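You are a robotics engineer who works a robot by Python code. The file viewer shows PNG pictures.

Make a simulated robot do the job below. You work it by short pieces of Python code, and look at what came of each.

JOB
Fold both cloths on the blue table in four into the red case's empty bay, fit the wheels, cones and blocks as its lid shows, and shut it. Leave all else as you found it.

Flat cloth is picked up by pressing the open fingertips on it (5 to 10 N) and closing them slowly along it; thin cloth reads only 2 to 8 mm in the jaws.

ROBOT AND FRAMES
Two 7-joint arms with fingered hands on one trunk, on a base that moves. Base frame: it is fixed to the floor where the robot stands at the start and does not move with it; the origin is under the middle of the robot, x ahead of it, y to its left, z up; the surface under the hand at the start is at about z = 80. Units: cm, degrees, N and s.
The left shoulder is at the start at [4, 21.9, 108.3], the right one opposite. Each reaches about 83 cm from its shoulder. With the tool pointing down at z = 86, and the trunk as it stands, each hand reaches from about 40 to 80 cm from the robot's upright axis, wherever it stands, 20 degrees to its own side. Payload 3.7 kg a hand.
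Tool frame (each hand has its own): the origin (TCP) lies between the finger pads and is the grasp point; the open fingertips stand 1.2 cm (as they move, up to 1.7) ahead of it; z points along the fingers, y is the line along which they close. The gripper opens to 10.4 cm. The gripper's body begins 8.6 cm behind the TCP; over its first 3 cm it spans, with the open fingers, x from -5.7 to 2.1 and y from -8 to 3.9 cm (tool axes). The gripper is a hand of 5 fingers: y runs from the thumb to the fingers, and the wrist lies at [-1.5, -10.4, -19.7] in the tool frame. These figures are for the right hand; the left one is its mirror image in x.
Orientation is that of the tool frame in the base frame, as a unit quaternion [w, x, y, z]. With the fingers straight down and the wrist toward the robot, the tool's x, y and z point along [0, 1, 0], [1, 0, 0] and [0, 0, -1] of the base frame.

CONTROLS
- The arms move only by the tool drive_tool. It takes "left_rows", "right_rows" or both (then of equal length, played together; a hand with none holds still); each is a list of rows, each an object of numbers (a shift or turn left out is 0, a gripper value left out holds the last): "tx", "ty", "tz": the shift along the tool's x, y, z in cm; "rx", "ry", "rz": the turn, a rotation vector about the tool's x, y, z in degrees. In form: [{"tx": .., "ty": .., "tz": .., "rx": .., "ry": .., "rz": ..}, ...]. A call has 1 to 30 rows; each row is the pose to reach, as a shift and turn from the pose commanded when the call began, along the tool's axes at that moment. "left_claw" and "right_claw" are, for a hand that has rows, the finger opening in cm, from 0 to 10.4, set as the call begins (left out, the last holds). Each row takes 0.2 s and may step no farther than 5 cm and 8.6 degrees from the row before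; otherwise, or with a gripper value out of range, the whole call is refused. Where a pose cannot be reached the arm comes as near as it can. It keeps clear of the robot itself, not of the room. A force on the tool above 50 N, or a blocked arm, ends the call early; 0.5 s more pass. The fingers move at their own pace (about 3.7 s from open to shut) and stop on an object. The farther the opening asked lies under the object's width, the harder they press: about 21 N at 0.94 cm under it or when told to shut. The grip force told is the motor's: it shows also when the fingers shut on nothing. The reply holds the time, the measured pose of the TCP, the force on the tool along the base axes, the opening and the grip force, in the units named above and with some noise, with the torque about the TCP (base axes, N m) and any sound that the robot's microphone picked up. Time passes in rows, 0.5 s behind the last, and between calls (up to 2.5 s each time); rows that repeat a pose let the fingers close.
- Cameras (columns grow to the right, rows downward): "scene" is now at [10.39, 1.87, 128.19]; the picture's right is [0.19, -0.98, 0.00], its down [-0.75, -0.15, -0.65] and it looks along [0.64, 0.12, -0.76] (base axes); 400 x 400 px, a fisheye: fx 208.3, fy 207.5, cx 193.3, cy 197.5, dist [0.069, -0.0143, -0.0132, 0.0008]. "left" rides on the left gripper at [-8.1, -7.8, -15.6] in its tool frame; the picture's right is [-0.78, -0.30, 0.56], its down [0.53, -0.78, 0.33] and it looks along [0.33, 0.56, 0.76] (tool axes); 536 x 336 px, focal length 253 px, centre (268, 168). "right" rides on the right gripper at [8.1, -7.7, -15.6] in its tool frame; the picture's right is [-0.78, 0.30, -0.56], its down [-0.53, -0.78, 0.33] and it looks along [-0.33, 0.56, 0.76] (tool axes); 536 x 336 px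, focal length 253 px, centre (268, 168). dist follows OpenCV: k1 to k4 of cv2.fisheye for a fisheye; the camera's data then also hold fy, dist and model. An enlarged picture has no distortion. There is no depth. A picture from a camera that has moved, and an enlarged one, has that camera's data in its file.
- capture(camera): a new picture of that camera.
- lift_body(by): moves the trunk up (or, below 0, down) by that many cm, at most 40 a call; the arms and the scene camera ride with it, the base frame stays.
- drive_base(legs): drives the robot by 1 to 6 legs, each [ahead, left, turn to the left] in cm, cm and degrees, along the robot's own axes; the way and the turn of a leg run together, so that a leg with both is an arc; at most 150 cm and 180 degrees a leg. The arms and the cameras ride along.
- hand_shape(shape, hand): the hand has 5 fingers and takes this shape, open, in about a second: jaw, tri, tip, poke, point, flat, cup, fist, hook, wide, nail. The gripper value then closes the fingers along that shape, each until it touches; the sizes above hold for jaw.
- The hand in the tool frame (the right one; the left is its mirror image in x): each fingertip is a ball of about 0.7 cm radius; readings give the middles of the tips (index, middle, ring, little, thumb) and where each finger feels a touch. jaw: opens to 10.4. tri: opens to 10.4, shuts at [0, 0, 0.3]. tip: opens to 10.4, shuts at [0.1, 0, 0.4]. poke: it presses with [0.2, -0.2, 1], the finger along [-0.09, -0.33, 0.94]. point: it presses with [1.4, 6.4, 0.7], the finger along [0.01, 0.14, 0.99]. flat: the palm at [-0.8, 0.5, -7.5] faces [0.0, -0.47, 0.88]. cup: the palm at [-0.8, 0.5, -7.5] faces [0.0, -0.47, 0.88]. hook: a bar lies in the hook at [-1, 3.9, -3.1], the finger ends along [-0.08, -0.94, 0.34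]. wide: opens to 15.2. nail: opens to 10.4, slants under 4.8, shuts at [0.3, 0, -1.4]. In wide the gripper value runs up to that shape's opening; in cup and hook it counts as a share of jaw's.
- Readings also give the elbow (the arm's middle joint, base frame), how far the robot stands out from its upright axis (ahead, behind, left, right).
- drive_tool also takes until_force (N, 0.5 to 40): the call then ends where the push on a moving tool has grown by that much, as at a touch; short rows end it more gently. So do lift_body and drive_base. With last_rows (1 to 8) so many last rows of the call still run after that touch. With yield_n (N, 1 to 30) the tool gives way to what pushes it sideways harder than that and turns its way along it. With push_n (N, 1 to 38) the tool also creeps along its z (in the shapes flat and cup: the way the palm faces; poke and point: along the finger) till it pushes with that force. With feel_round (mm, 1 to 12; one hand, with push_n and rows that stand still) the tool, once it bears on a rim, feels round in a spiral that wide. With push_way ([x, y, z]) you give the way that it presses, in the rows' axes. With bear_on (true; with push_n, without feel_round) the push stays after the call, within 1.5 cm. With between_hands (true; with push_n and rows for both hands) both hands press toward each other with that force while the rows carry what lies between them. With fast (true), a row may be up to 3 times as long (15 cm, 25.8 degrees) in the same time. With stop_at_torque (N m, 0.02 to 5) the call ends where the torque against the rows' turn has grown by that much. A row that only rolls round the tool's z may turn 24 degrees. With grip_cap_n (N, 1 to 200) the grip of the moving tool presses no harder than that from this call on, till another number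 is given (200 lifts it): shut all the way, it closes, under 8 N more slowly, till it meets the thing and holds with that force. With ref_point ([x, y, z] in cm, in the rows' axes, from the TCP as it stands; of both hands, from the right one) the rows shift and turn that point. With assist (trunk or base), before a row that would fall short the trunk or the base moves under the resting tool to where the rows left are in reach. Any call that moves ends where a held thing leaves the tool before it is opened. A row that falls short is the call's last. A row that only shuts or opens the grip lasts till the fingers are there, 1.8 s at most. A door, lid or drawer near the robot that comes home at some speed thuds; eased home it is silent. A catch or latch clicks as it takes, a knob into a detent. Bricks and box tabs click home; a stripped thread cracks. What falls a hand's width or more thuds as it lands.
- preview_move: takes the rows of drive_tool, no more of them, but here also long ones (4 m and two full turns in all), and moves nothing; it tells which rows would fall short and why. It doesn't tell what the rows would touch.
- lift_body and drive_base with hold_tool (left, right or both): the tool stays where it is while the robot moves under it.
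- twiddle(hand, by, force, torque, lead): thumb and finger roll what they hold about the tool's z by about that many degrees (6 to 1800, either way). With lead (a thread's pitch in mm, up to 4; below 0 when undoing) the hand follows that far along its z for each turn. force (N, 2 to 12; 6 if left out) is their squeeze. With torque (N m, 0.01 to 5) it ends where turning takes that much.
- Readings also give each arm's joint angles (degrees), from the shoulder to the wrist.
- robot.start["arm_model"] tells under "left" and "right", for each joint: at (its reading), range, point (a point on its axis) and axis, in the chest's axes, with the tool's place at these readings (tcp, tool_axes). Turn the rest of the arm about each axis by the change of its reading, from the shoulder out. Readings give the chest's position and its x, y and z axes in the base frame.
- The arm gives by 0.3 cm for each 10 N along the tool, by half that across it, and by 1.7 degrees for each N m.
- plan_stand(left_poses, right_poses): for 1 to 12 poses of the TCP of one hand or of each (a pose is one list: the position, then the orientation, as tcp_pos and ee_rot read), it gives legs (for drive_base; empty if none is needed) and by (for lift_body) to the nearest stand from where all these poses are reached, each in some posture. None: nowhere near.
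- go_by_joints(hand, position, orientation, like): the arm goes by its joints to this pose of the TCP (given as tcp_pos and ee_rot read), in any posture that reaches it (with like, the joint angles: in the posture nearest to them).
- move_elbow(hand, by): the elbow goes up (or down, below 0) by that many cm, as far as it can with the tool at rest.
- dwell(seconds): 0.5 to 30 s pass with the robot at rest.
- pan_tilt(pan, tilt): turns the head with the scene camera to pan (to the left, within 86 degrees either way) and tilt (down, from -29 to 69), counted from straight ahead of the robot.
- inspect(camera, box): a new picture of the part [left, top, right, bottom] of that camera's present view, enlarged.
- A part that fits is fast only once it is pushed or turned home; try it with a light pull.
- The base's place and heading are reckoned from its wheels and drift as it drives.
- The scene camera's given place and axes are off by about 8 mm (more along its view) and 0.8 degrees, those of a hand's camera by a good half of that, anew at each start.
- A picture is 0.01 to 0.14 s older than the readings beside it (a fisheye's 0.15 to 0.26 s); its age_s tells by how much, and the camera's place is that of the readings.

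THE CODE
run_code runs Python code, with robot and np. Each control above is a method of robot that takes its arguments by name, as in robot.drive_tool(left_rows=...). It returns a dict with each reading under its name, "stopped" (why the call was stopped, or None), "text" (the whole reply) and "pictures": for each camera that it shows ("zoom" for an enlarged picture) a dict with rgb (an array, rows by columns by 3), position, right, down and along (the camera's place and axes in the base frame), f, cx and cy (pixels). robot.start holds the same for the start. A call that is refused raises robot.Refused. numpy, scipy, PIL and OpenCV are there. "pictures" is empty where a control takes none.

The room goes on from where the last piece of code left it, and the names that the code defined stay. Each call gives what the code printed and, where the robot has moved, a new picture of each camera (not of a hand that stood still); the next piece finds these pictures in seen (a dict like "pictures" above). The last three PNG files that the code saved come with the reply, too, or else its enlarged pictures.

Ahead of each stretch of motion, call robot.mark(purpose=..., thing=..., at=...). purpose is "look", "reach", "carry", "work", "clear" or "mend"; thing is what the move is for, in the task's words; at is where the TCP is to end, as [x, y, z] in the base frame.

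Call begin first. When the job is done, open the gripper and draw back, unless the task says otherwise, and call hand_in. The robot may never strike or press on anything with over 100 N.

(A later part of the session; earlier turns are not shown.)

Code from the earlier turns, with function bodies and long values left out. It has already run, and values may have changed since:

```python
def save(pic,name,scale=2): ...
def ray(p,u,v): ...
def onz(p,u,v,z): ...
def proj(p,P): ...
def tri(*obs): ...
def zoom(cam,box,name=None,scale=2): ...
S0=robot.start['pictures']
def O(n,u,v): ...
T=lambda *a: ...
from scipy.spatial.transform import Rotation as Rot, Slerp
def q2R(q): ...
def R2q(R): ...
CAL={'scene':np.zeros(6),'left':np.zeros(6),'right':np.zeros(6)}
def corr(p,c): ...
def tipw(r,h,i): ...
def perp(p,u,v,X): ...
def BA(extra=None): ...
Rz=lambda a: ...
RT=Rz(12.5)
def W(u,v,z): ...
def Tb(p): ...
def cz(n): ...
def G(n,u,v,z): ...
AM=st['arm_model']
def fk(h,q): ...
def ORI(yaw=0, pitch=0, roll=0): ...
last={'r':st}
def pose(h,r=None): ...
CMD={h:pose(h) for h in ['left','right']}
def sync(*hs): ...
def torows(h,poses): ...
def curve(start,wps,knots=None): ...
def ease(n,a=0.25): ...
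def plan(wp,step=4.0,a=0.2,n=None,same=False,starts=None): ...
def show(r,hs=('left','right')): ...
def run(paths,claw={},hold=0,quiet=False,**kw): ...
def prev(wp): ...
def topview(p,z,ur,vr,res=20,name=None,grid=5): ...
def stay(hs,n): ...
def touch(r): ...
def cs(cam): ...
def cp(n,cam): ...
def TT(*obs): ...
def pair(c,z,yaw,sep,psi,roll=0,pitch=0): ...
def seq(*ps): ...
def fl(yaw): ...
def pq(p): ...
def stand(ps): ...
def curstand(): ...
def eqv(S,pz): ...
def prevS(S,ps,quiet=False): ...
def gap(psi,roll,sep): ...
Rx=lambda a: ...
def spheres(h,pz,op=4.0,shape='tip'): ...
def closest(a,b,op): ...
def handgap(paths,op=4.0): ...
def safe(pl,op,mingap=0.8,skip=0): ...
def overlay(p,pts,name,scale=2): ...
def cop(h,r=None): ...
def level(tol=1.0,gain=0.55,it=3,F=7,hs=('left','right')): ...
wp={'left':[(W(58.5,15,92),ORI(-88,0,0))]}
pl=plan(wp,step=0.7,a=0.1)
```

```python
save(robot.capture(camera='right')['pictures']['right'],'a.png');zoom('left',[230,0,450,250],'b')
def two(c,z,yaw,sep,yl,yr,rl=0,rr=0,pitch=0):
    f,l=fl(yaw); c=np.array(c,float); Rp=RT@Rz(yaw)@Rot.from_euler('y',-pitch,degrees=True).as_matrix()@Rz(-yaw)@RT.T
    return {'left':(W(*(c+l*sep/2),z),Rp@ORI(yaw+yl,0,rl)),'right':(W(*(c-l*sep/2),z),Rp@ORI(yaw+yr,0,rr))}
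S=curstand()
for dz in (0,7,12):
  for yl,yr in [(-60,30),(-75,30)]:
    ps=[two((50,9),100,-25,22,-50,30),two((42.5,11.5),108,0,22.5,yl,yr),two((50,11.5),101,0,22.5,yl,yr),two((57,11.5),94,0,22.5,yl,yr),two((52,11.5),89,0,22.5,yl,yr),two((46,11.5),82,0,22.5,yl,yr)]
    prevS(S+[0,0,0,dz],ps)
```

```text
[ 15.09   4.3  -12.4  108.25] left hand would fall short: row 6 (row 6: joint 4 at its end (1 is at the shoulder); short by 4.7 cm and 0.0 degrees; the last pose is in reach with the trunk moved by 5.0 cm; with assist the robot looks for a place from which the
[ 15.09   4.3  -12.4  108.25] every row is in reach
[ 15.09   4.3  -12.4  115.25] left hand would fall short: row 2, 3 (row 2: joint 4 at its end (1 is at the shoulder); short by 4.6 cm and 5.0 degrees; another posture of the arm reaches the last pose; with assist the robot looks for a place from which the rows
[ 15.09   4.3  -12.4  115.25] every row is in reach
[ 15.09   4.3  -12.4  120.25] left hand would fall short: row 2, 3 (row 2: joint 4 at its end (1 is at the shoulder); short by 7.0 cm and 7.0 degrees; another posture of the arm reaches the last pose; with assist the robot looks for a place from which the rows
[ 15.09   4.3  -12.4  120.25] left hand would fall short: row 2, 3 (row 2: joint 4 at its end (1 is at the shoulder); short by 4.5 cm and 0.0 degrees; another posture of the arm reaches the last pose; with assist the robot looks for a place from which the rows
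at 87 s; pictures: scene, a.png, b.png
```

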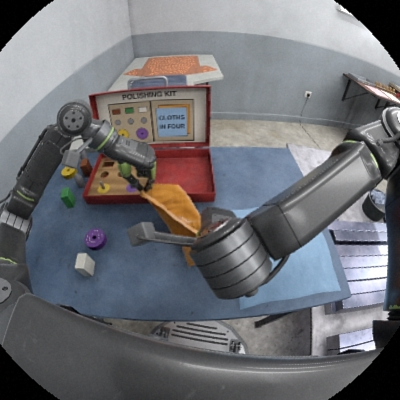

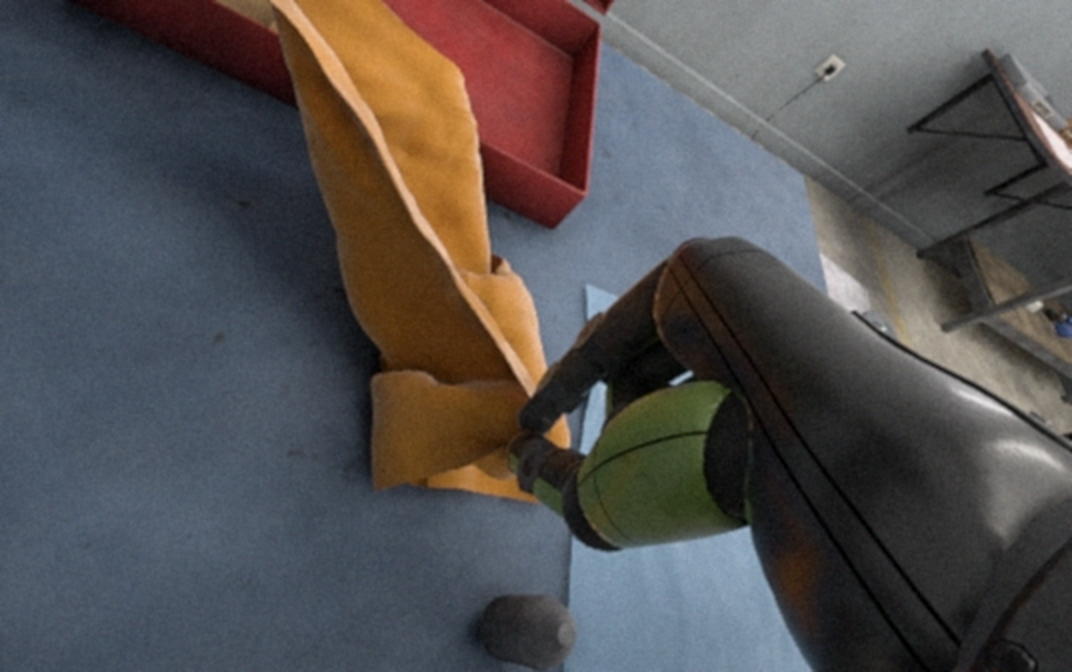

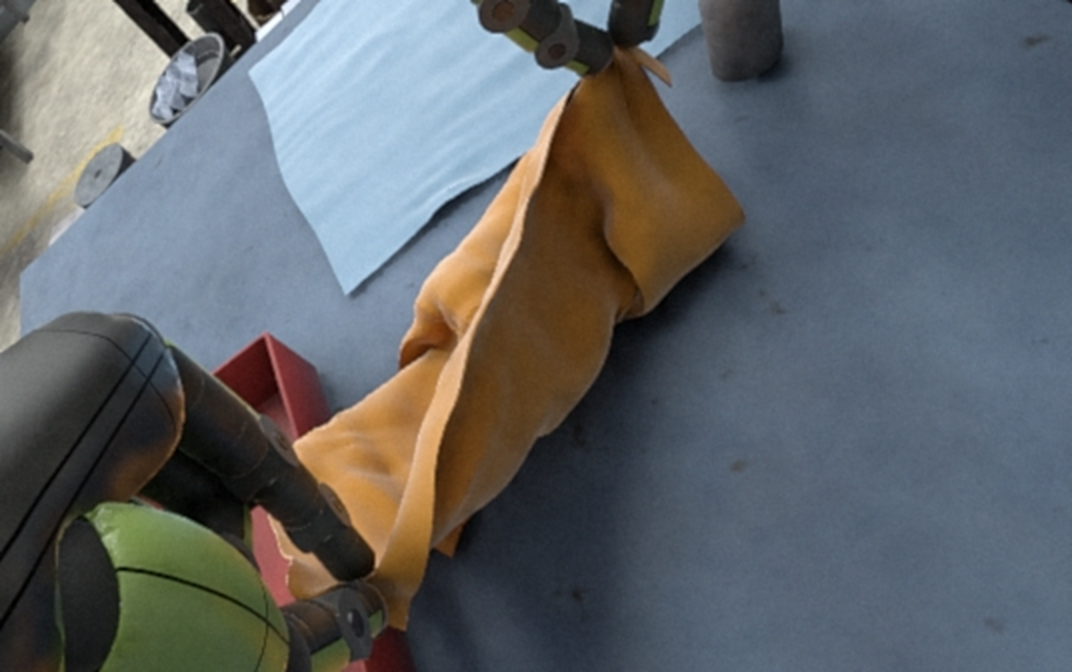

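```python
ps=[two((51,9),101,-32,20.2,-52,42),two((48,11.5),109,-3,20.4,-72,35)]
pl=plan(seq(*ps),step=2.0,a=0.25,same=True)
print([round(np.linalg.norm(a[0]-b[0]),1) for a,b in zip(pl['left'],pl['right'])])
if safe(pl,0):
    robot.mark(purpose='mend',thing='orange cloth',at=ps[-1]['right'][0].tolist())
    r=run(pl); sync()
```

```text
[np.float64(20.1), np.float64(20.1), np.float64(20.2), np.float64(20.2), np.float64(20.2), np.float64(20.2), np.float64(20.2), np.float64(20.2), np.float64(20.2), np.float64(20.2), np.float64(20.1), np.float64(20.0), np.float64(19.9), np.float64(20.0), np.float64(20.1), np.float64(20.2), np.float64(20.4), np.float64(20.4)]
gap [14.  14.  14.  14.  13.9 13.8 13.8 13.7 13.6 13.6 13.5 13.4 13.4 13.5 13.6 13.8 14.  14. ]
every row is in reach
t 90.5 stopped None
  left T [ 48.49  21.66 108.98] F [ 0.22  0.05 -0.2 ] open 0.61 grip 9.8 q [73.5, 65.9, -18.1, 124.8, 119.5, -102.0, 5.5]
  right T [ 47.57   1.22 108.97] F [ 0.08 -0.12  0.1 ] open 0.75 grip 9.9 q [115.5, 23.5, -71.6, 118.5, -86.1, 81.3, -122.8]
at 91 s; pictures: scene, right, left
```

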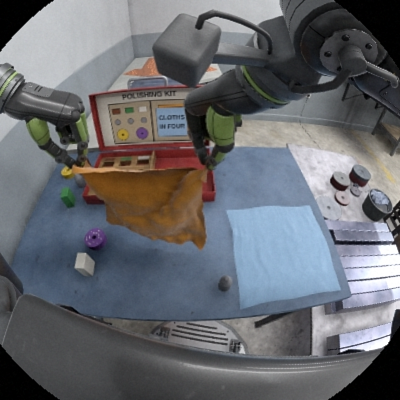

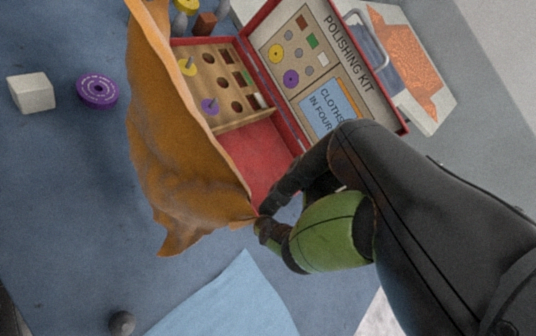

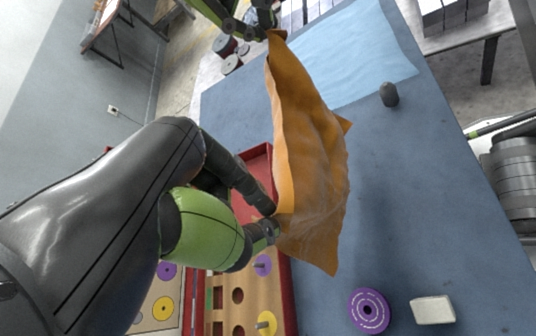

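```python
zoom('scene',[60,140,230,270],'c');zoom('right',[120,130,320,280],'a');zoom('left',[230,0,400,170],'b')
print('BR',TT((cs('scene'),202,249),(cs('right'),158,255),(cs('left'),352,122)))
print('BL',TT((cs('scene'),107,221),(cs('left'),335,278)))
```

```text
BR (array([44.93,  1.96, 86.41]), [0.41, 0.13, 0.3])
BL (array([53.07, 25.23, 85.78]), [0.35, 0.35])
at 92 s; pictures: c.png, a.png, b.png
```

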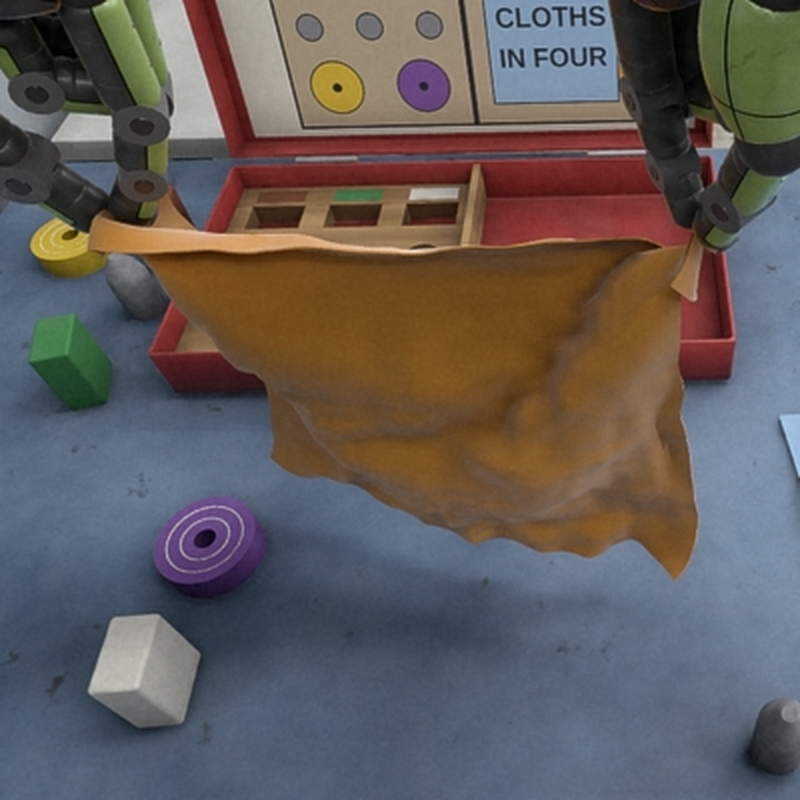

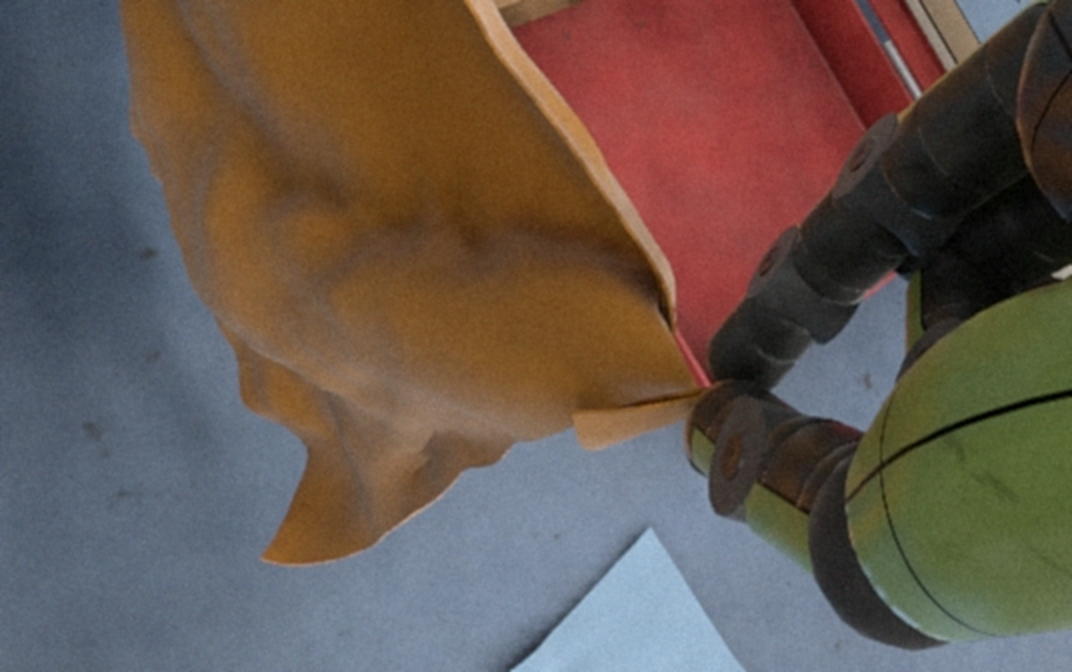

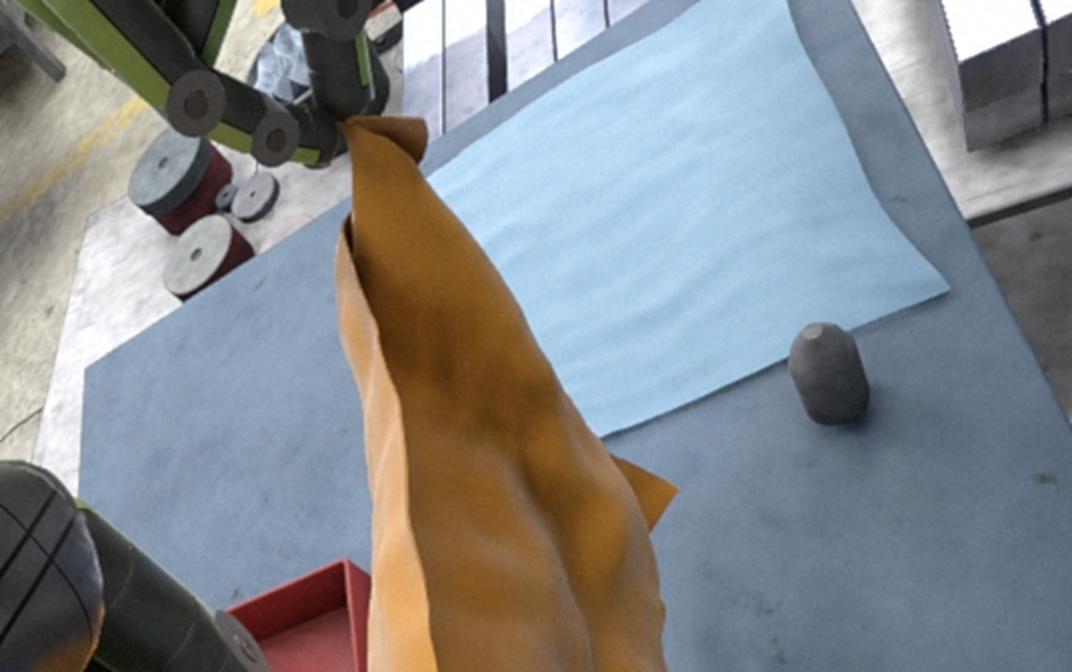

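```python
K=lambda u,z,yl=-75,yr=38,pitch=0: two((u,11.3),z,0,20.6,yl,yr,pitch=pitch)
p0=K(43.5,106.3)
ps=[K(45.5,104.3),K(49,102.3),K(54,98.5),K(58.5,94),K(60.5,91.5)]
p1=plan(seq(p0),step=1.3,a=0.4); p2=plan(seq(*ps),step=1.5,a=0.12,same=True,starts=p0)
pl={h:p1[h]+p2[h] for h in p1}; print(len(pl['left']))
S_,r_=spheres('right',p0['right'],0); print(np.min(np.linalg.norm(S_-seen['scene']['position'],axis=1)-r_))
if safe(pl,0):
    robot.mark(purpose='work',thing='orange cloth',at=ps[-1]['right'][0].tolist())
    r=run(pl); sync(); zoom('scene',[100,160,240,290],'c'); topview(cp('c','scene'),80.5,(33,66),(-10,34),name='tv1')
```

```text
26
6.0427121862498865
gap [14.  14.  14.1 14.1 14.2 14.2 14.2 14.2 14.2 14.2 14.2 14.2 14.2 14.2 14.2 14.2 14.2 14.2 14.2 14.2 14.2 14.2 14.2 14.2 14.2 14.2]
every row is in reach
t 97.5 stopped None
  left T [60.4  21.46 91.43] F [-0.2   0.04 -0.3 ] open 0.61 grip 9.3 q [39.9, 64.4, -21.6, 115.0, 95.9, -83.1, -23.8]
  right T [60.51  1.03 91.51] F [-0.04 -0.2   0.4 ] open 0.75 grip 9.5 q [92.7, 21.3, -87.4, 104.8, -108.7, 62.1, -142.0]
at 98 s; pictures: scene, right, left, c.png, tv1.png
```

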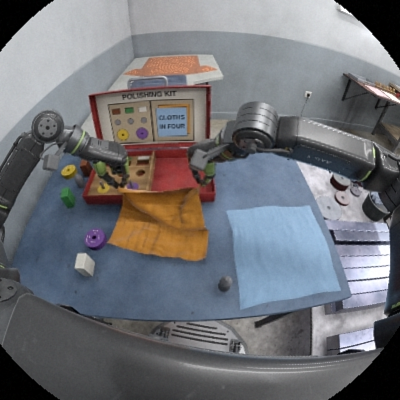

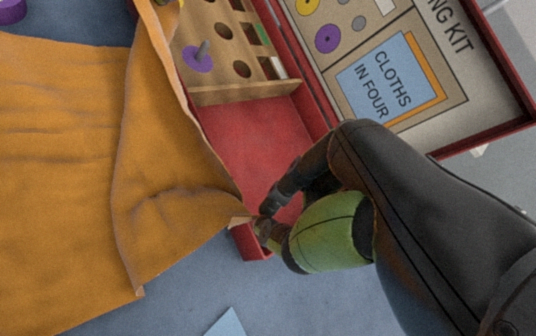

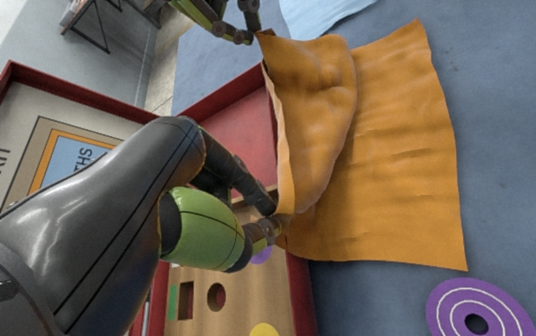

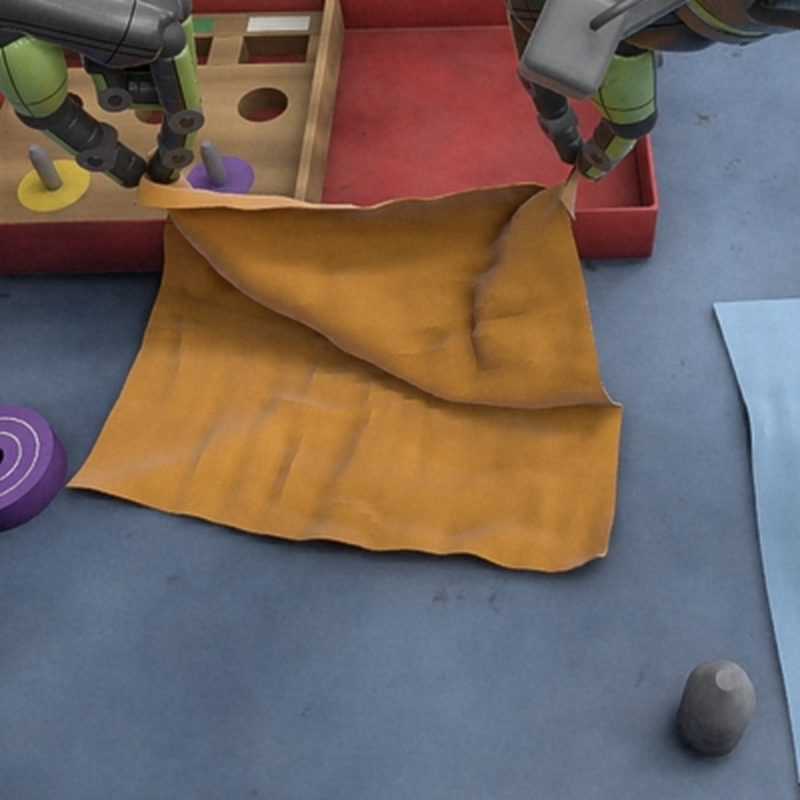

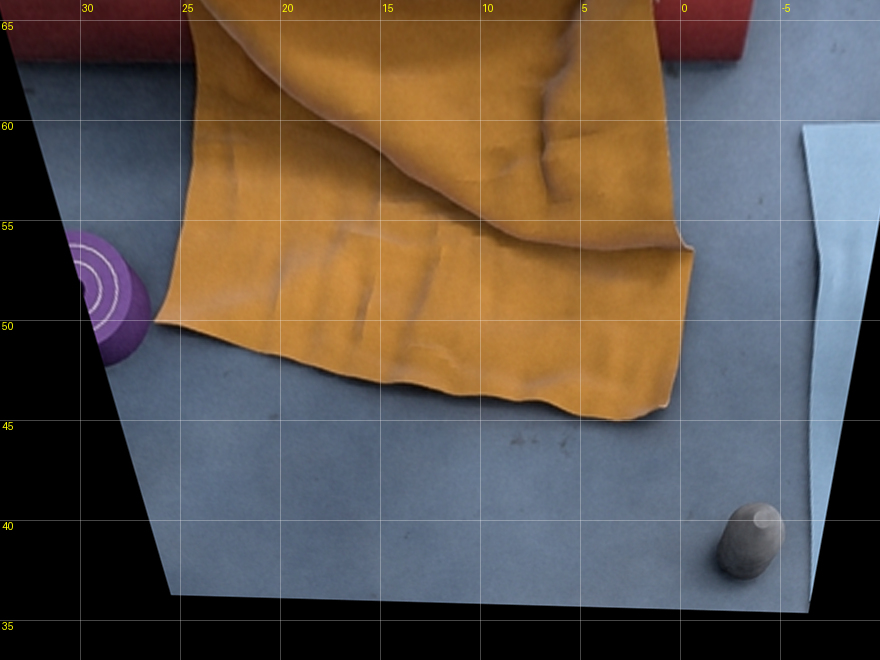

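```python
def LR(L,R,yl,yr,pitch=0,ya=-10):
    Rp=RT@Rz(ya)@Rot.from_euler('y',-pitch,degrees=True).as_matrix()@Rz(-ya)@RT.T
    return {'left':(W(*L),Rp@ORI(yl)),'right':(W(*R),Rp@ORI(yr))}
A=LR((61.7,21.2,89.6),(63,0.5,88.4),-78,32)
ps=[LR((59,21.6,88.6),(57.5,0.9,88),-82,26,6),LR((55,22.1,85.6),(52,1.6,85.4),-84,22,14),LR((52.4,22.4,82.5),(48.8,2.0,82.2),-85,20,20)]
p1=plan(seq(A),step=1.2,a=0.4); p2=plan(seq(*ps),step=1.4,a=0.25,same=True,starts=A)
pl={h:p1[h]+p2[h] for h in p1}; print(len(pl['left']))
if safe(pl,0):
    robot.mark(purpose='work',thing='orange cloth',at=ps[-1]['right'][0].tolist())
    r=run(pl); sync(); zoom('scene',[100,170,230,290],'c'); topview(cp('c','scene'),80.5,(33,66),(-10,34),name='tv1')
```

```text
22
gap [14.1 14.2 14.3 14.5 14.5 14.6 14.6 14.6 14.6 14.6 14.5 14.5 14.5 14.5 14.5 14.4 14.4 14.4 14.4 14.4 14.4 14.4]
every row is in reach
t 101.3 stopped stopped in row 16 (left hand): the arm was blocked; the commanded pose is now the measured one
  left T [57.17 21.77 87.37] F [-0.25  0.26 -0.1 ] open 0.61 grip 8.9 q [16.8, 76.3, -13.1, 126.2, 96.4, -62.7, -36.8]
  right T [54.68  1.36 87.07] F [-0.02 -0.1   0.2 ] open 0.75 grip 9.5 q [88.7, 20.0, -95.4, 125.3, -139.3, 76.1, -105.3]
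at 101 s; pictures: scene, right, left, c.png, tv1.png
```

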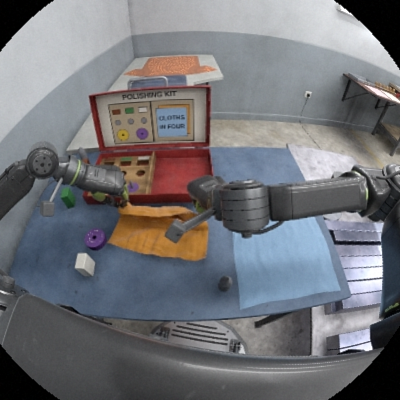

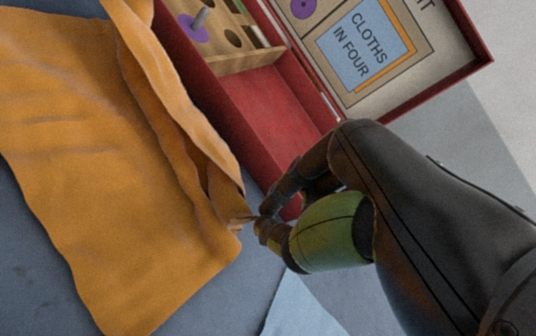

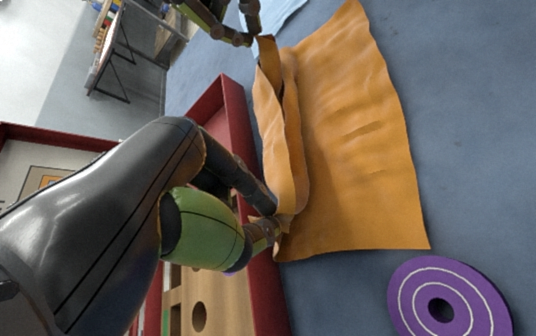

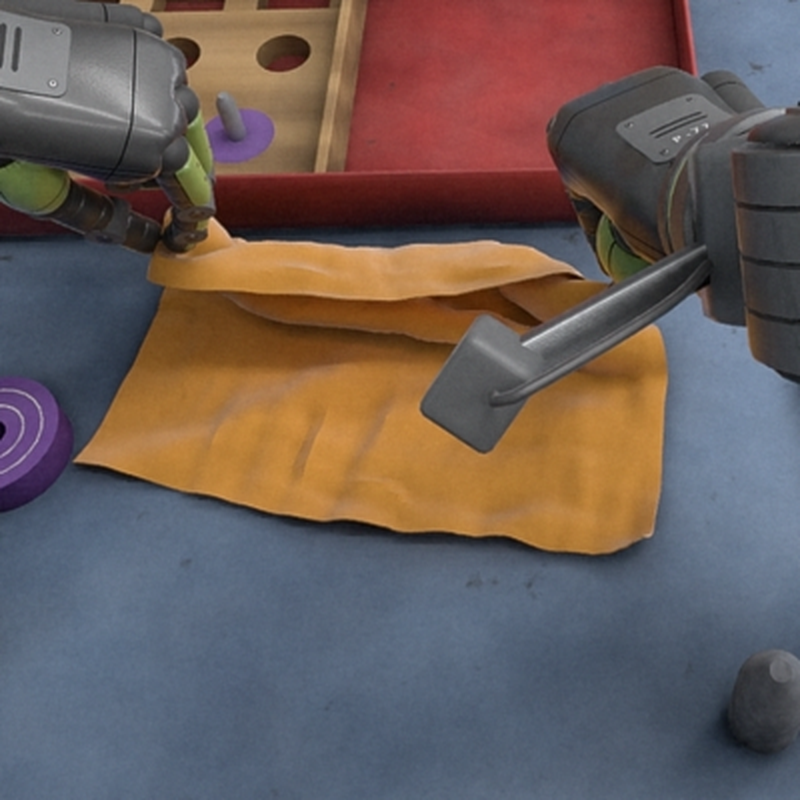

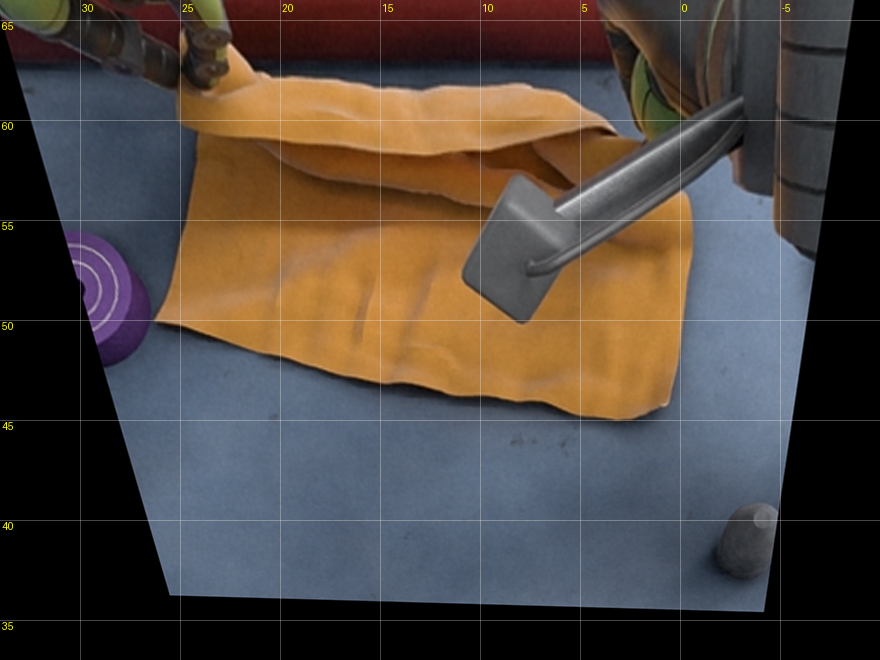

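```python
print(r['text']); print(Tb(r['left_elbow']))
zoom('scene',[0,120,90,300],'a')
for nm,(u,v) in {'a':(0,0)}.items(): pass
p=corr(S0['scene'],CAL['scene'])
print('wall/floor',[Tb(onz(p,*a,0)) for a in [(103,262),(98,300),(93,318)]])
```

```text
t: 101.3
left_tcp_pos: [51.1, 33.63, 87.37]
left_ee_rot: [0.011, 0.982, 0.171, 0.085]
left_force: [-0.3, 0.2, -0.1]
left_moment: [-0.04, -0.05, 0.01]
left_opening: 0.61
left_finger_force: 8.9
left_shape: tip
left_fingertips: [[-0.21, 0.61, 0.35], [0.77, -0.21, -5.92], [2.54, -0.34, -6.52], [3.74, -0.58, -6.96], [0.11, -0.74, 0.18]]
left_joint angles: [16.8, 76.3, -13.1, 126.2, 96.4, -62.7, -36.8]
left_elbow: [21.89, 60.2, 101.31]
right_tcp_pos: [53.09, 13.16, 87.07]
right_ee_rot: [0.072, 0.449, 0.89, 0.043]
right_force: [0.0, -0.1, 0.2]
right_moment: [0.0, 0.01, 0.0]
right_opening: 0.75
right_finger_force: 9.5
right_shape: tip
right_fingertips: [[0.2, 0.77, 0.33], [-0.81, -0.21, -5.89], [-2.49, -0.39, -6.54], [-3.69, -0.56, -7.11], [0.0, -0.61, 0.07]]
right_joint angles: [88.7, 20.0, -95.4, 125.3, -139.3, 76.1, -105.3]
right_elbow: [48.2, -23.29, 107.5]
left joints allow a turn about the tool's z of: [180.0, -50.0]
right joints allow a turn about the tool's z of: [300.0, -40.0]
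the left forearm leant on something, up to 18 N
trunk travel left (down, up): [-32.1, 15.0]
robot x, y, heading: [13.8, 7.46, 0.1]
stands out: [43.0, 39.0, 60.0, 37.0]
chest position: [13.82, 7.76, 108.32]
chest axes: [[1.0, -0.0004, -0.0011], [0.0004, 1.0, -0.0014], [0.0011, 0.0014, 1.0]]
head pan, tilt: [11.2, 49.5]
stops so far: 1
stopped in row 16 (left hand): the arm was blocked; the commanded pose is now the measured one
[ 34.4   54.04 101.31]
wall/floor [array([61.67, 60.04,  0.  ]), array([35.35, 58.9 ,  0.  ]), array([23.55, 60.56,  0.  ])]
at 101 s; pictures: a.png
```

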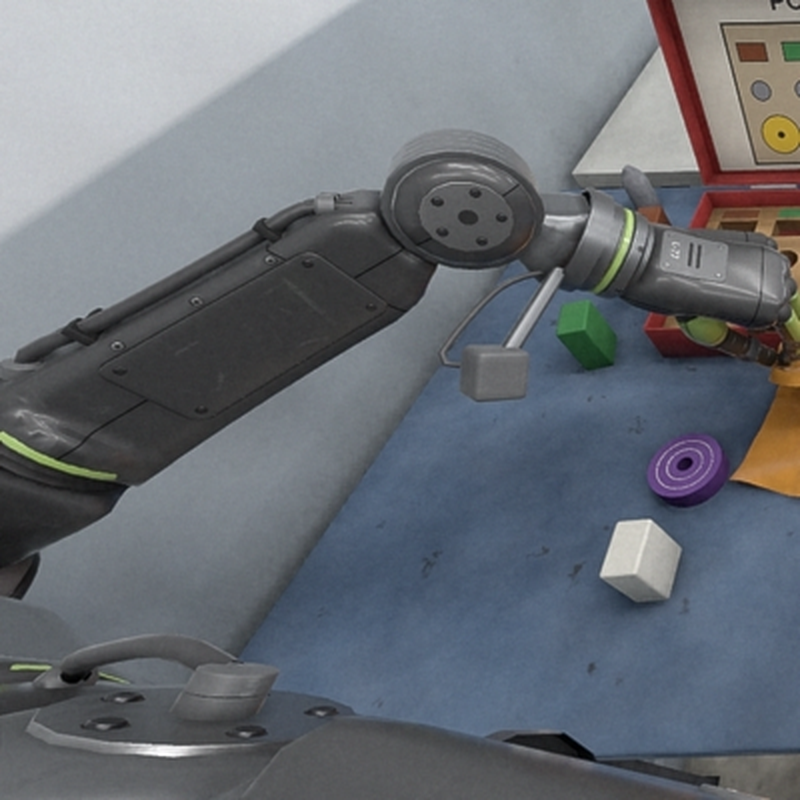

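```python
pv=robot.preview_move(left_rows=[{'tz':-1}]); print(pv.keys())
robot.mark(purpose='mend',thing='orange cloth',at=CMD['left'][0].tolist())
r=robot.move_elbow(hand='left',by=-8); last['r']=r; sync(); show(r); print(Tb(r['left_elbow']))
def shoulder(h,r=None):
    r=r or last['r']; return np.array(r['chest position'])+np.array(r['chest axes']).T@np.array(AM[h]['point'][1])
def wrist(h,pz): return pz[0]+pz[1]@np.array([-1.5 if h=='right' else 1.5,-10.4,-19.7])
def elbow_circle(h,pz,sh=None):
    s=shoulder(h) if sh is None else sh; w=wrist(h,pz); d=np.linalg.norm(w-s); n=(w-s)/d
    a=(31.79**2-29.35**2+d*d)/(2*d); rad=np.sqrt(max(31.79**2-a*a,0))
    dn=np.array([0,0,-1.])-n*(-n[2]); dn/=np.linalg.norm(dn); out=np.cross(dn,n)*(-1 if h=='left' else 1)
    if (out[1]>0)!=(h=='left'): out=-out
    return s+a*n,rad,dn,out,d
def swivel(h):
    c,rad,dn,out,d=elbow_circle(h,pose(h)); e=np.array(last['r'][h+'_elbow'])-c; return np.degrees(np.arctan2(e@out,e@dn))
def elbow_at(h,pz,sw,sh=None):
    c,rad,dn,out,d=elbow_circle(h,pz,sh); return Tb(c+rad*(np.cos(np.radians(sw))*dn+np.sin(np.radians(sw))*out))
print(swivel('left'))
D=LR((52.4,22.4,82.5),(48.8,2.0,82.2),-85,20,12)
for sw in (40,50,60,70): print(sw,elbow_at('left',D['left'],sw))
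```

```text
dict_keys(['stopped', 'text', 'every row is in reach', 'left fingertips at the last pose, as now bent (base frame)', 'pictures'])
t 102.6 stopped None
  left T [57.17 21.84 87.4 ] F [-0.16  0.65 -0.4 ] open 0.61 grip 9.4 q [12.3, 59.5, 1.6, 126.1, 88.5, -81.0, -36.3]
  right T [54.67  1.31 87.1 ] F [-0.16 -0.27  0.5 ] open 0.75 grip 10.0 q [88.8, 20.1, -95.3, 125.3, -139.2, 76.1, -105.4]
[34.86 50.55 92.99]
56.88804044905916
40 [28.32 44.99 84.05]
50 [28.02 48.43 87.3 ]
60 [28.04 51.31 91.06]
70 [28.39 53.54 95.22]
at 103 s; pictures: scene
```

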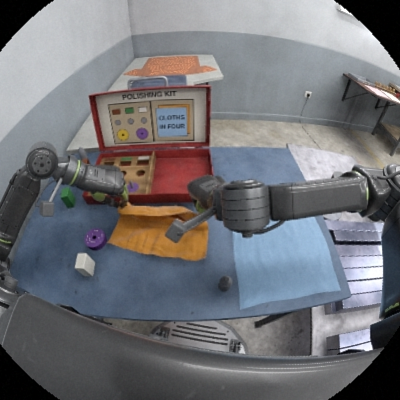

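```python
def show(r,hs=('left','right')):
    print('t',r['t'],'stopped',r['stopped'],[l for l in r['text'].split('\n') if 'leant' in l or 'sound' in l or 'heard' in l or 'short' in l])
    for h in hs:
        print(' ',h,'T',Tb(r[h+'_tcp_pos']),'F',Tb(r[h+'_force']),'open',r[h+'_opening'],'grip',r[h+'_finger_force'],'q',r[h+'_joint angles'],'elb',Tb(r[h+'_elbow']))
def mix(a,b): return {'left':a['left'],'right':b['right']}
Cc=mix(LR((55,22.1,85.6),(52,1.6,85.4),-82,22,4),LR((55,22.1,85.6),(52,1.6,85.4),-84,22,14))
D=mix(LR((52.4,22.4,82.5),(48.8,2.0,82.2),-80,20,0),LR((52.4,22.4,82.5),(48.8,2.0,82.2),-85,20,18))
print([elbow_at('left',D['left'],s) for s in (55,65,75)])
pl=plan(seq(Cc,D),step=1.2,a=0.25,same=True)
if safe(pl,0):
    robot.mark(purpose='work',thing='orange cloth',at=D['right'][0].tolist())
    r=run(pl); sync(); zoom('scene',[100,170,230,290],'c'); topview(cp('c','scene'),80.5,(33,66),(-10,34),name='tv1')
```

```text
[array([31.39, 49.67, 89.84]), array([31.54, 52.11, 93.76]), array([31.96, 53.87, 98.02])]
gap [14.4 14.4 14.3 14.3 14.3 14.3 14.3 14.4 14.4]
every row is in reach
t 104.9 stopped None []
  left T [52.34 22.35 82.53] F [ 0.1  -0.02  0.3 ] open 0.61 grip 8.7 q [-0.7, 59.6, 4.6, 129.2, 87.5, -79.7, -31.7] elb [31.38 51.45 92.4 ]
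  right T [48.76  2.   82.19] F [ 0.13 -0.34  0.5 ] open 0.75 grip 8.8 q [80.7, 13.1, -107.2, 135.3, -162.3, 93.8, -89.8] elb [ 43.1  -29.74 102.61]
at 105 s; pictures: scene, right, left, c.png, tv1.png
```

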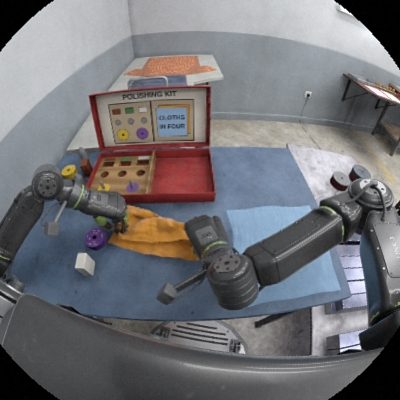

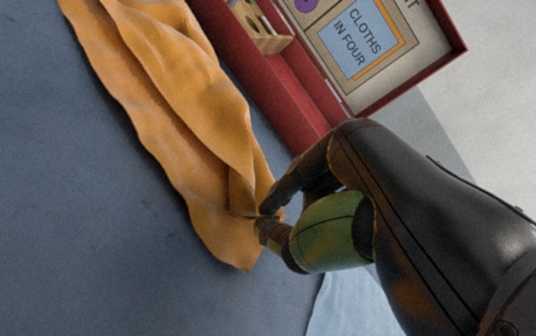

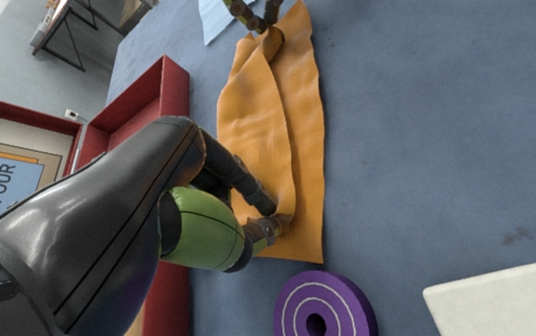

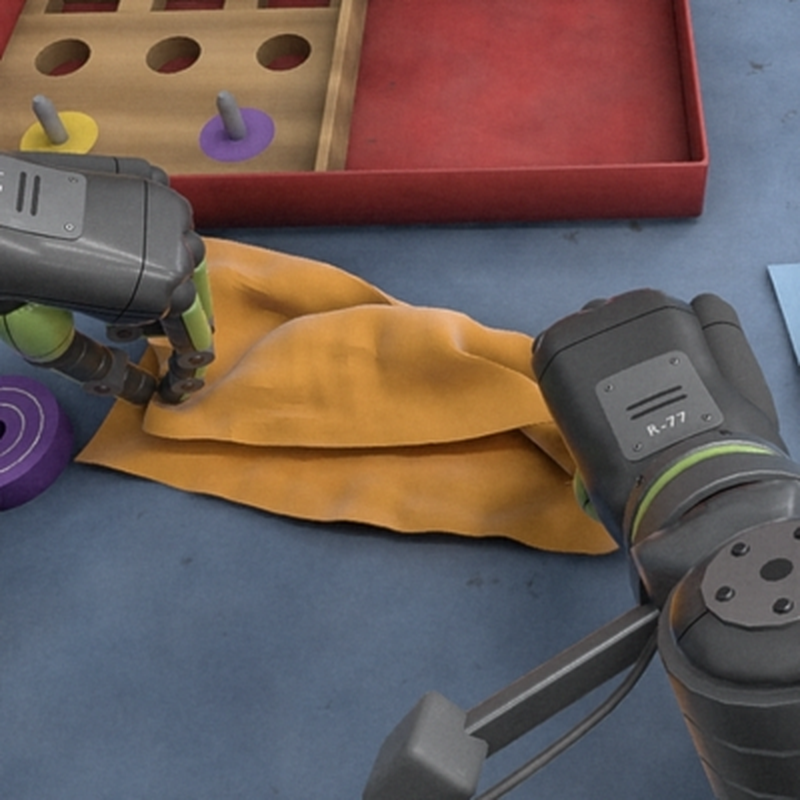

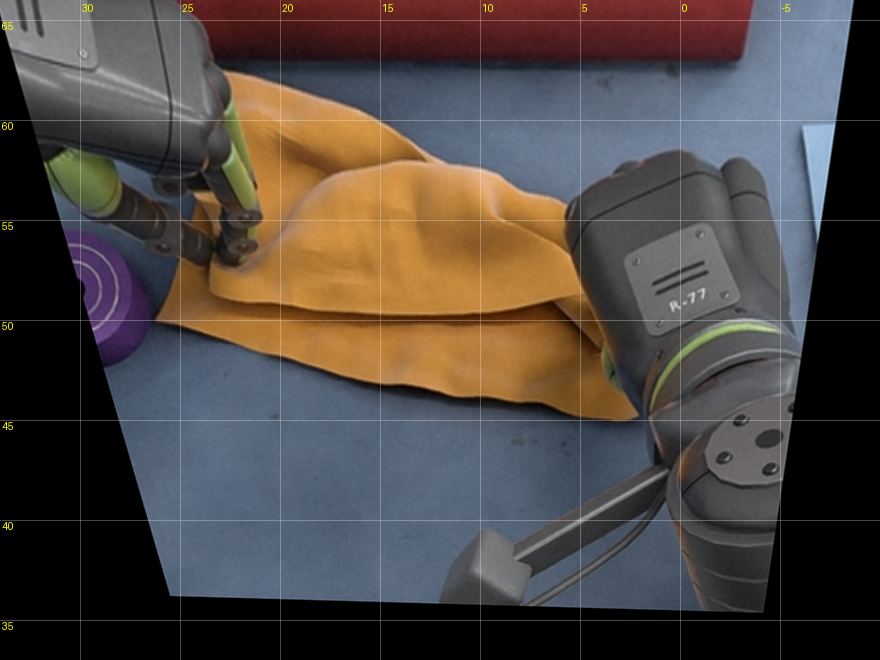

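```python
H=two((59.5,11.6),108,3,20.6,-78,25)
ps=[LR((54.5,22.2,90),(52.5,1.8,90),-79,24,4),LR((57.5,22,99),(57.5,1.5,99),-77,26,0),H]
pl=plan(seq(*ps),step=2.2,a=0.25,same=True)
print([elbow_at('left',p['left'],65) for p in ps])
Sb=np.array([4,1,-12.4,108.3])
K2=lambda u,z,pitch=0,yl=-75,yr=25: two((u,12.2),z,0,20.8,yl,yr,pitch=pitch)
prevS(Sb,[H,K2(60,104),K2(50,96),K2(39.5,85.5),K2(46,91),K2(56,82.3,-15)])
if safe(pl,0):
    robot.mark(purpose='mend',thing='orange cloth',at=H['right'][0].tolist())
    r=run(pl); sync()
```

```text
[array([34.59, 52.9 , 97.79]), array([ 40.11,  51.83, 104.07]), array([ 42.51,  50.47, 110.37])]
[  4.    1.  -12.4 108.3] every row is in reach
gap [14.3 14.3 14.2 14.2 14.1 14.2 14.2 14.2 14.2 14.3 14.3 14.3 14.4 14.4 14.4 14.4 14.4 14.4]
every row is in reach
t 108.9 stopped None []
  left T [ 59.1   21.72 107.95] F [ 0.12  0.08 -0.1 ] open 0.61 grip 9.4 q [74.1, 58.5, -27.5, 106.5, 106.7, -103.4, -11.0] elb [ 46.21  47.21 105.6 ]
  right T [ 59.99   1.13 108.05] F [-0.12 -0.08  0.2 ] open 0.75 grip 9.5 q [107.1, 16.5, -74.1, 97.0, -96.5, 80.7, -136.3] elb [ 41.34 -31.21 118.3 ]
at 110 s; pictures: scene, right, left
```

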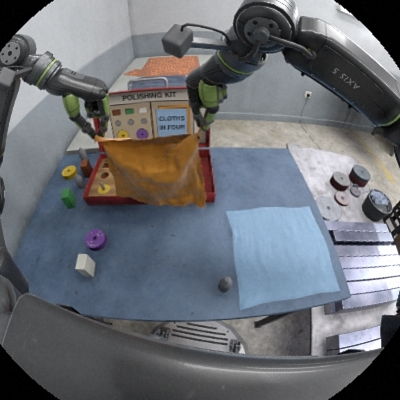

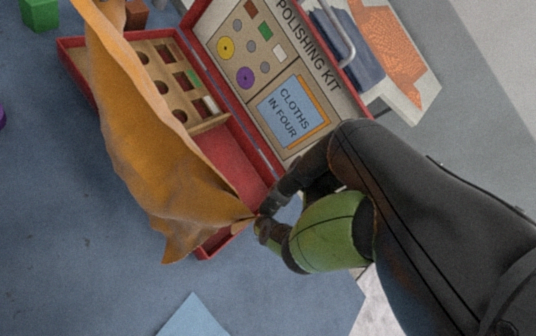

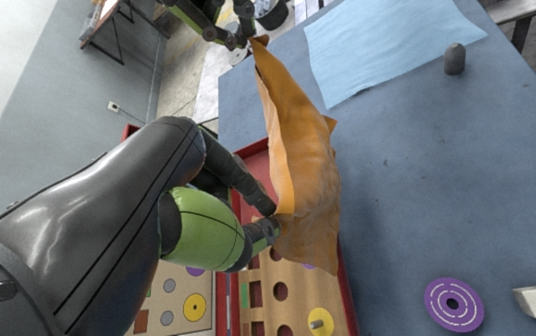

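```python
robot.mark(purpose='mend',thing='orange cloth',at=CMD['right'][0].tolist())
r=robot.drive_base(legs=[[-10.1,-5.6,0]],hold_tool='both'); last['r']=r; sync(); show(r); print(curstand())
zoom('scene',[100,110,220,200],'c');zoom('right',[80,0,300,290],'a');zoom('left',[230,20,400,300],'b');
```

```text
t 112.4 stopped None []
  left T [ 58.97  21.99 108.02] F [-0.22 -0.05 -0.3 ] open 0.61 grip 9.3 q [81.7, 49.6, -33.4, 77.6, 95.2, -107.8, -31.7] elb [ 38.4   40.22 107.2 ]
  right T [ 59.92   1.5  108.11] F [-0.16 -0.27  0.3 ] open 0.75 grip 9.3 q [106.1, 0.8, -76.3, 63.7, -97.5, 75.2, -154.5] elb [ 33.05 -25.97 117.9 ]
[  3.34   1.83 -12.3  108.6 ]
at 113 s; pictures: scene, right, c.png, a.png, b.png
```

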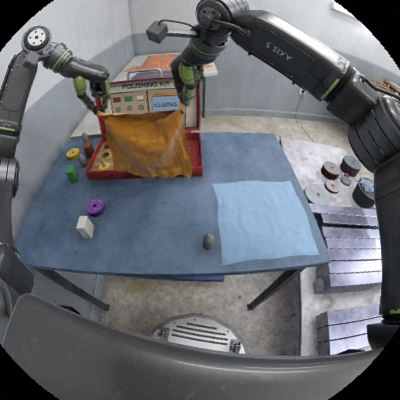

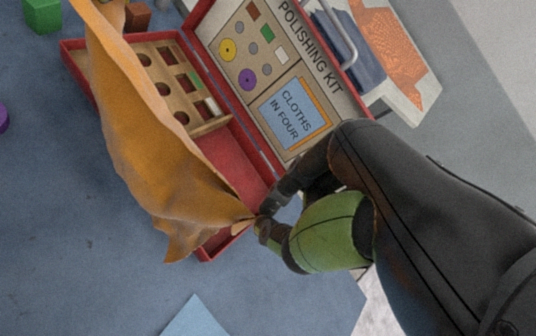

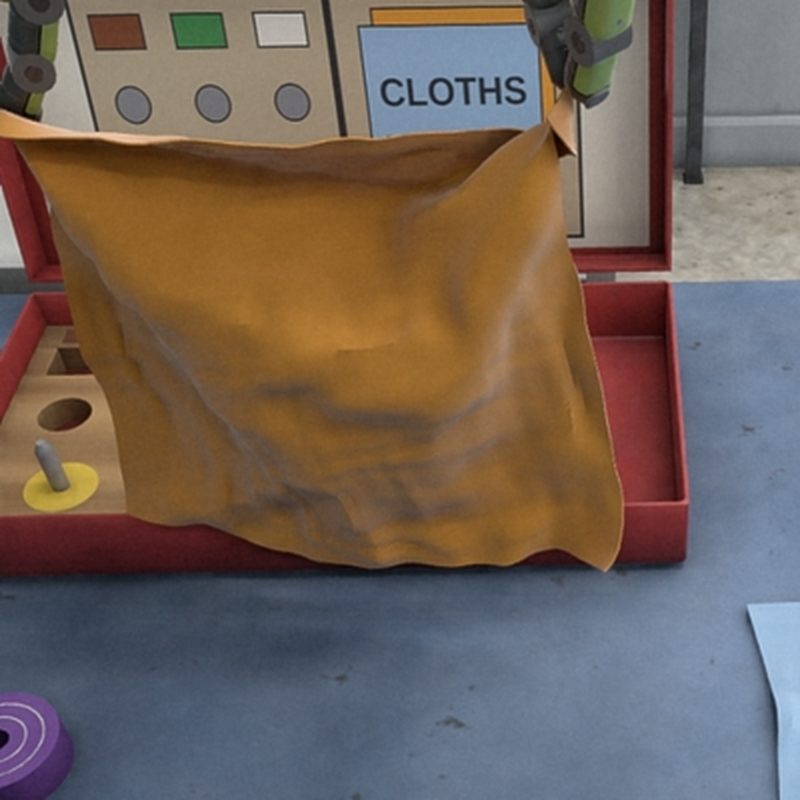

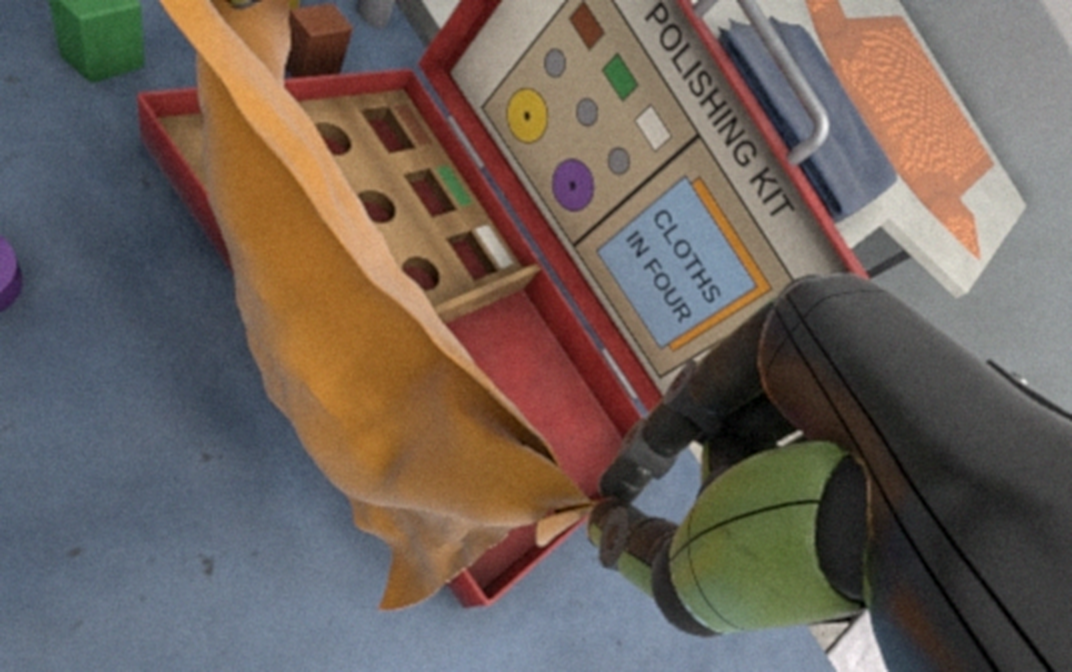

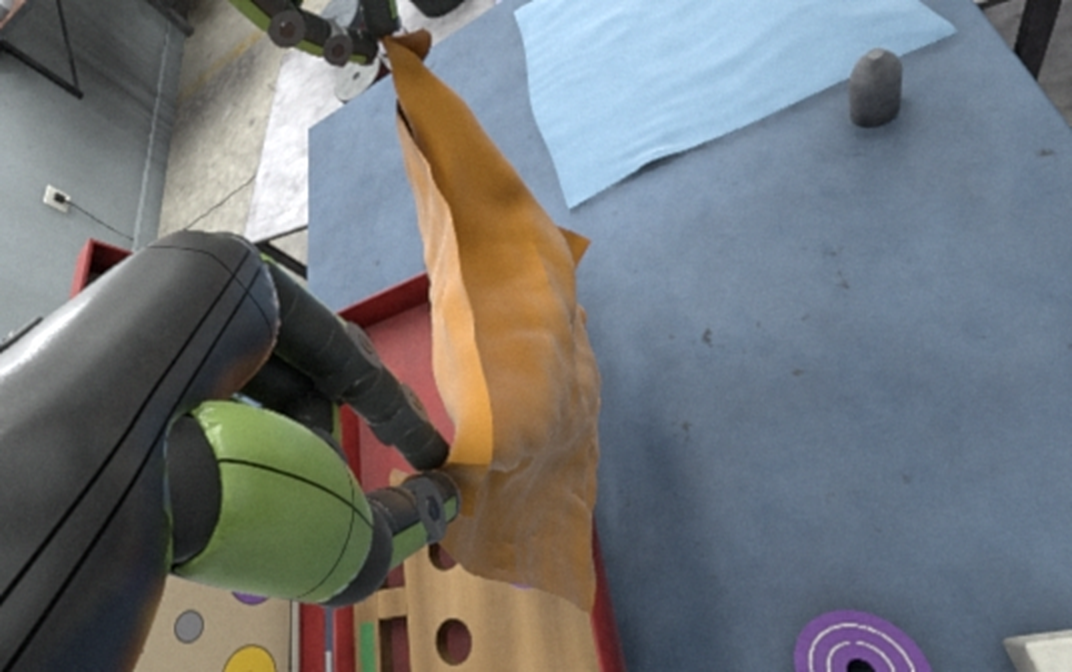

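```python
K2=lambda u,z,pitch=0,yl=-72,yr=22,ya=1: two((u,12.0),z,ya,20.9,yl,yr,pitch=pitch)
p0=K2(61.5,106.2,ya=4,yr=18)
ps=[K2(59.5,103.7,ya=4,yr=19),K2(56,101.7,ya=3),K2(50,96.5,ya=2),K2(43.5,89.8),K2(37,83.5)]
p1=plan(seq(p0),step=1.0,a=0.4); p2=plan(seq(*ps),step=1.7,a=0.12,same=True,starts=p0)
pl={h:p1[h]+p2[h] for h in p1}; print(len(pl['left']),[elbow_at('left',p['left'],90) for p in ps])
if safe(pl,0):
    robot.mark(purpose='mend',thing='orange cloth',at=ps[-1]['right'][0].tolist())
    r=run(pl); sync(); zoom('scene',[85,160,225,280],'c'); topview(cp('c','scene'),80.5,(30,66),(-10,34),name='tv1')
```

```text
29 [array([ 31.25,  46.35, 116.52]), array([ 28.94,  48.24, 115.52]), array([ 24.72,  50.94, 112.83]), array([ 19.9 ,  52.79, 109.15]), array([ 14.12,  53.44, 105.3 ])]
gap [14.3 14.4 14.6 14.7 14.8 14.8 14.8 14.8 14.8 14.7 14.7 14.7 14.7 14.7 14.7 14.7 14.7 14.7 14.7 14.7 14.7 14.7 14.7 14.7 14.7 14.7 14.7 14.7 14.7]
every row is in reach
t 119.4 stopped None []
  left T [36.81 22.47 83.48] F [ 0.27 -0.16 -0.2 ] open 0.61 grip 9.5 q [27.9, 105.8, -50.1, 138.9, 104.4, -31.7, -32.7] elb [ 16.99  52.68 115.59]
  right T [37.2   1.58 83.53] F [ 0.13 -0.34  0.3 ] open 0.75 grip 9.4 q [91.2, 12.5, -102.6, 127.6, -134.5, 75.8, -91.5] elb [ 32.77 -32.46 108.89]
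at 119 s; pictures: scene, right, left, c.png, tv1.png
```

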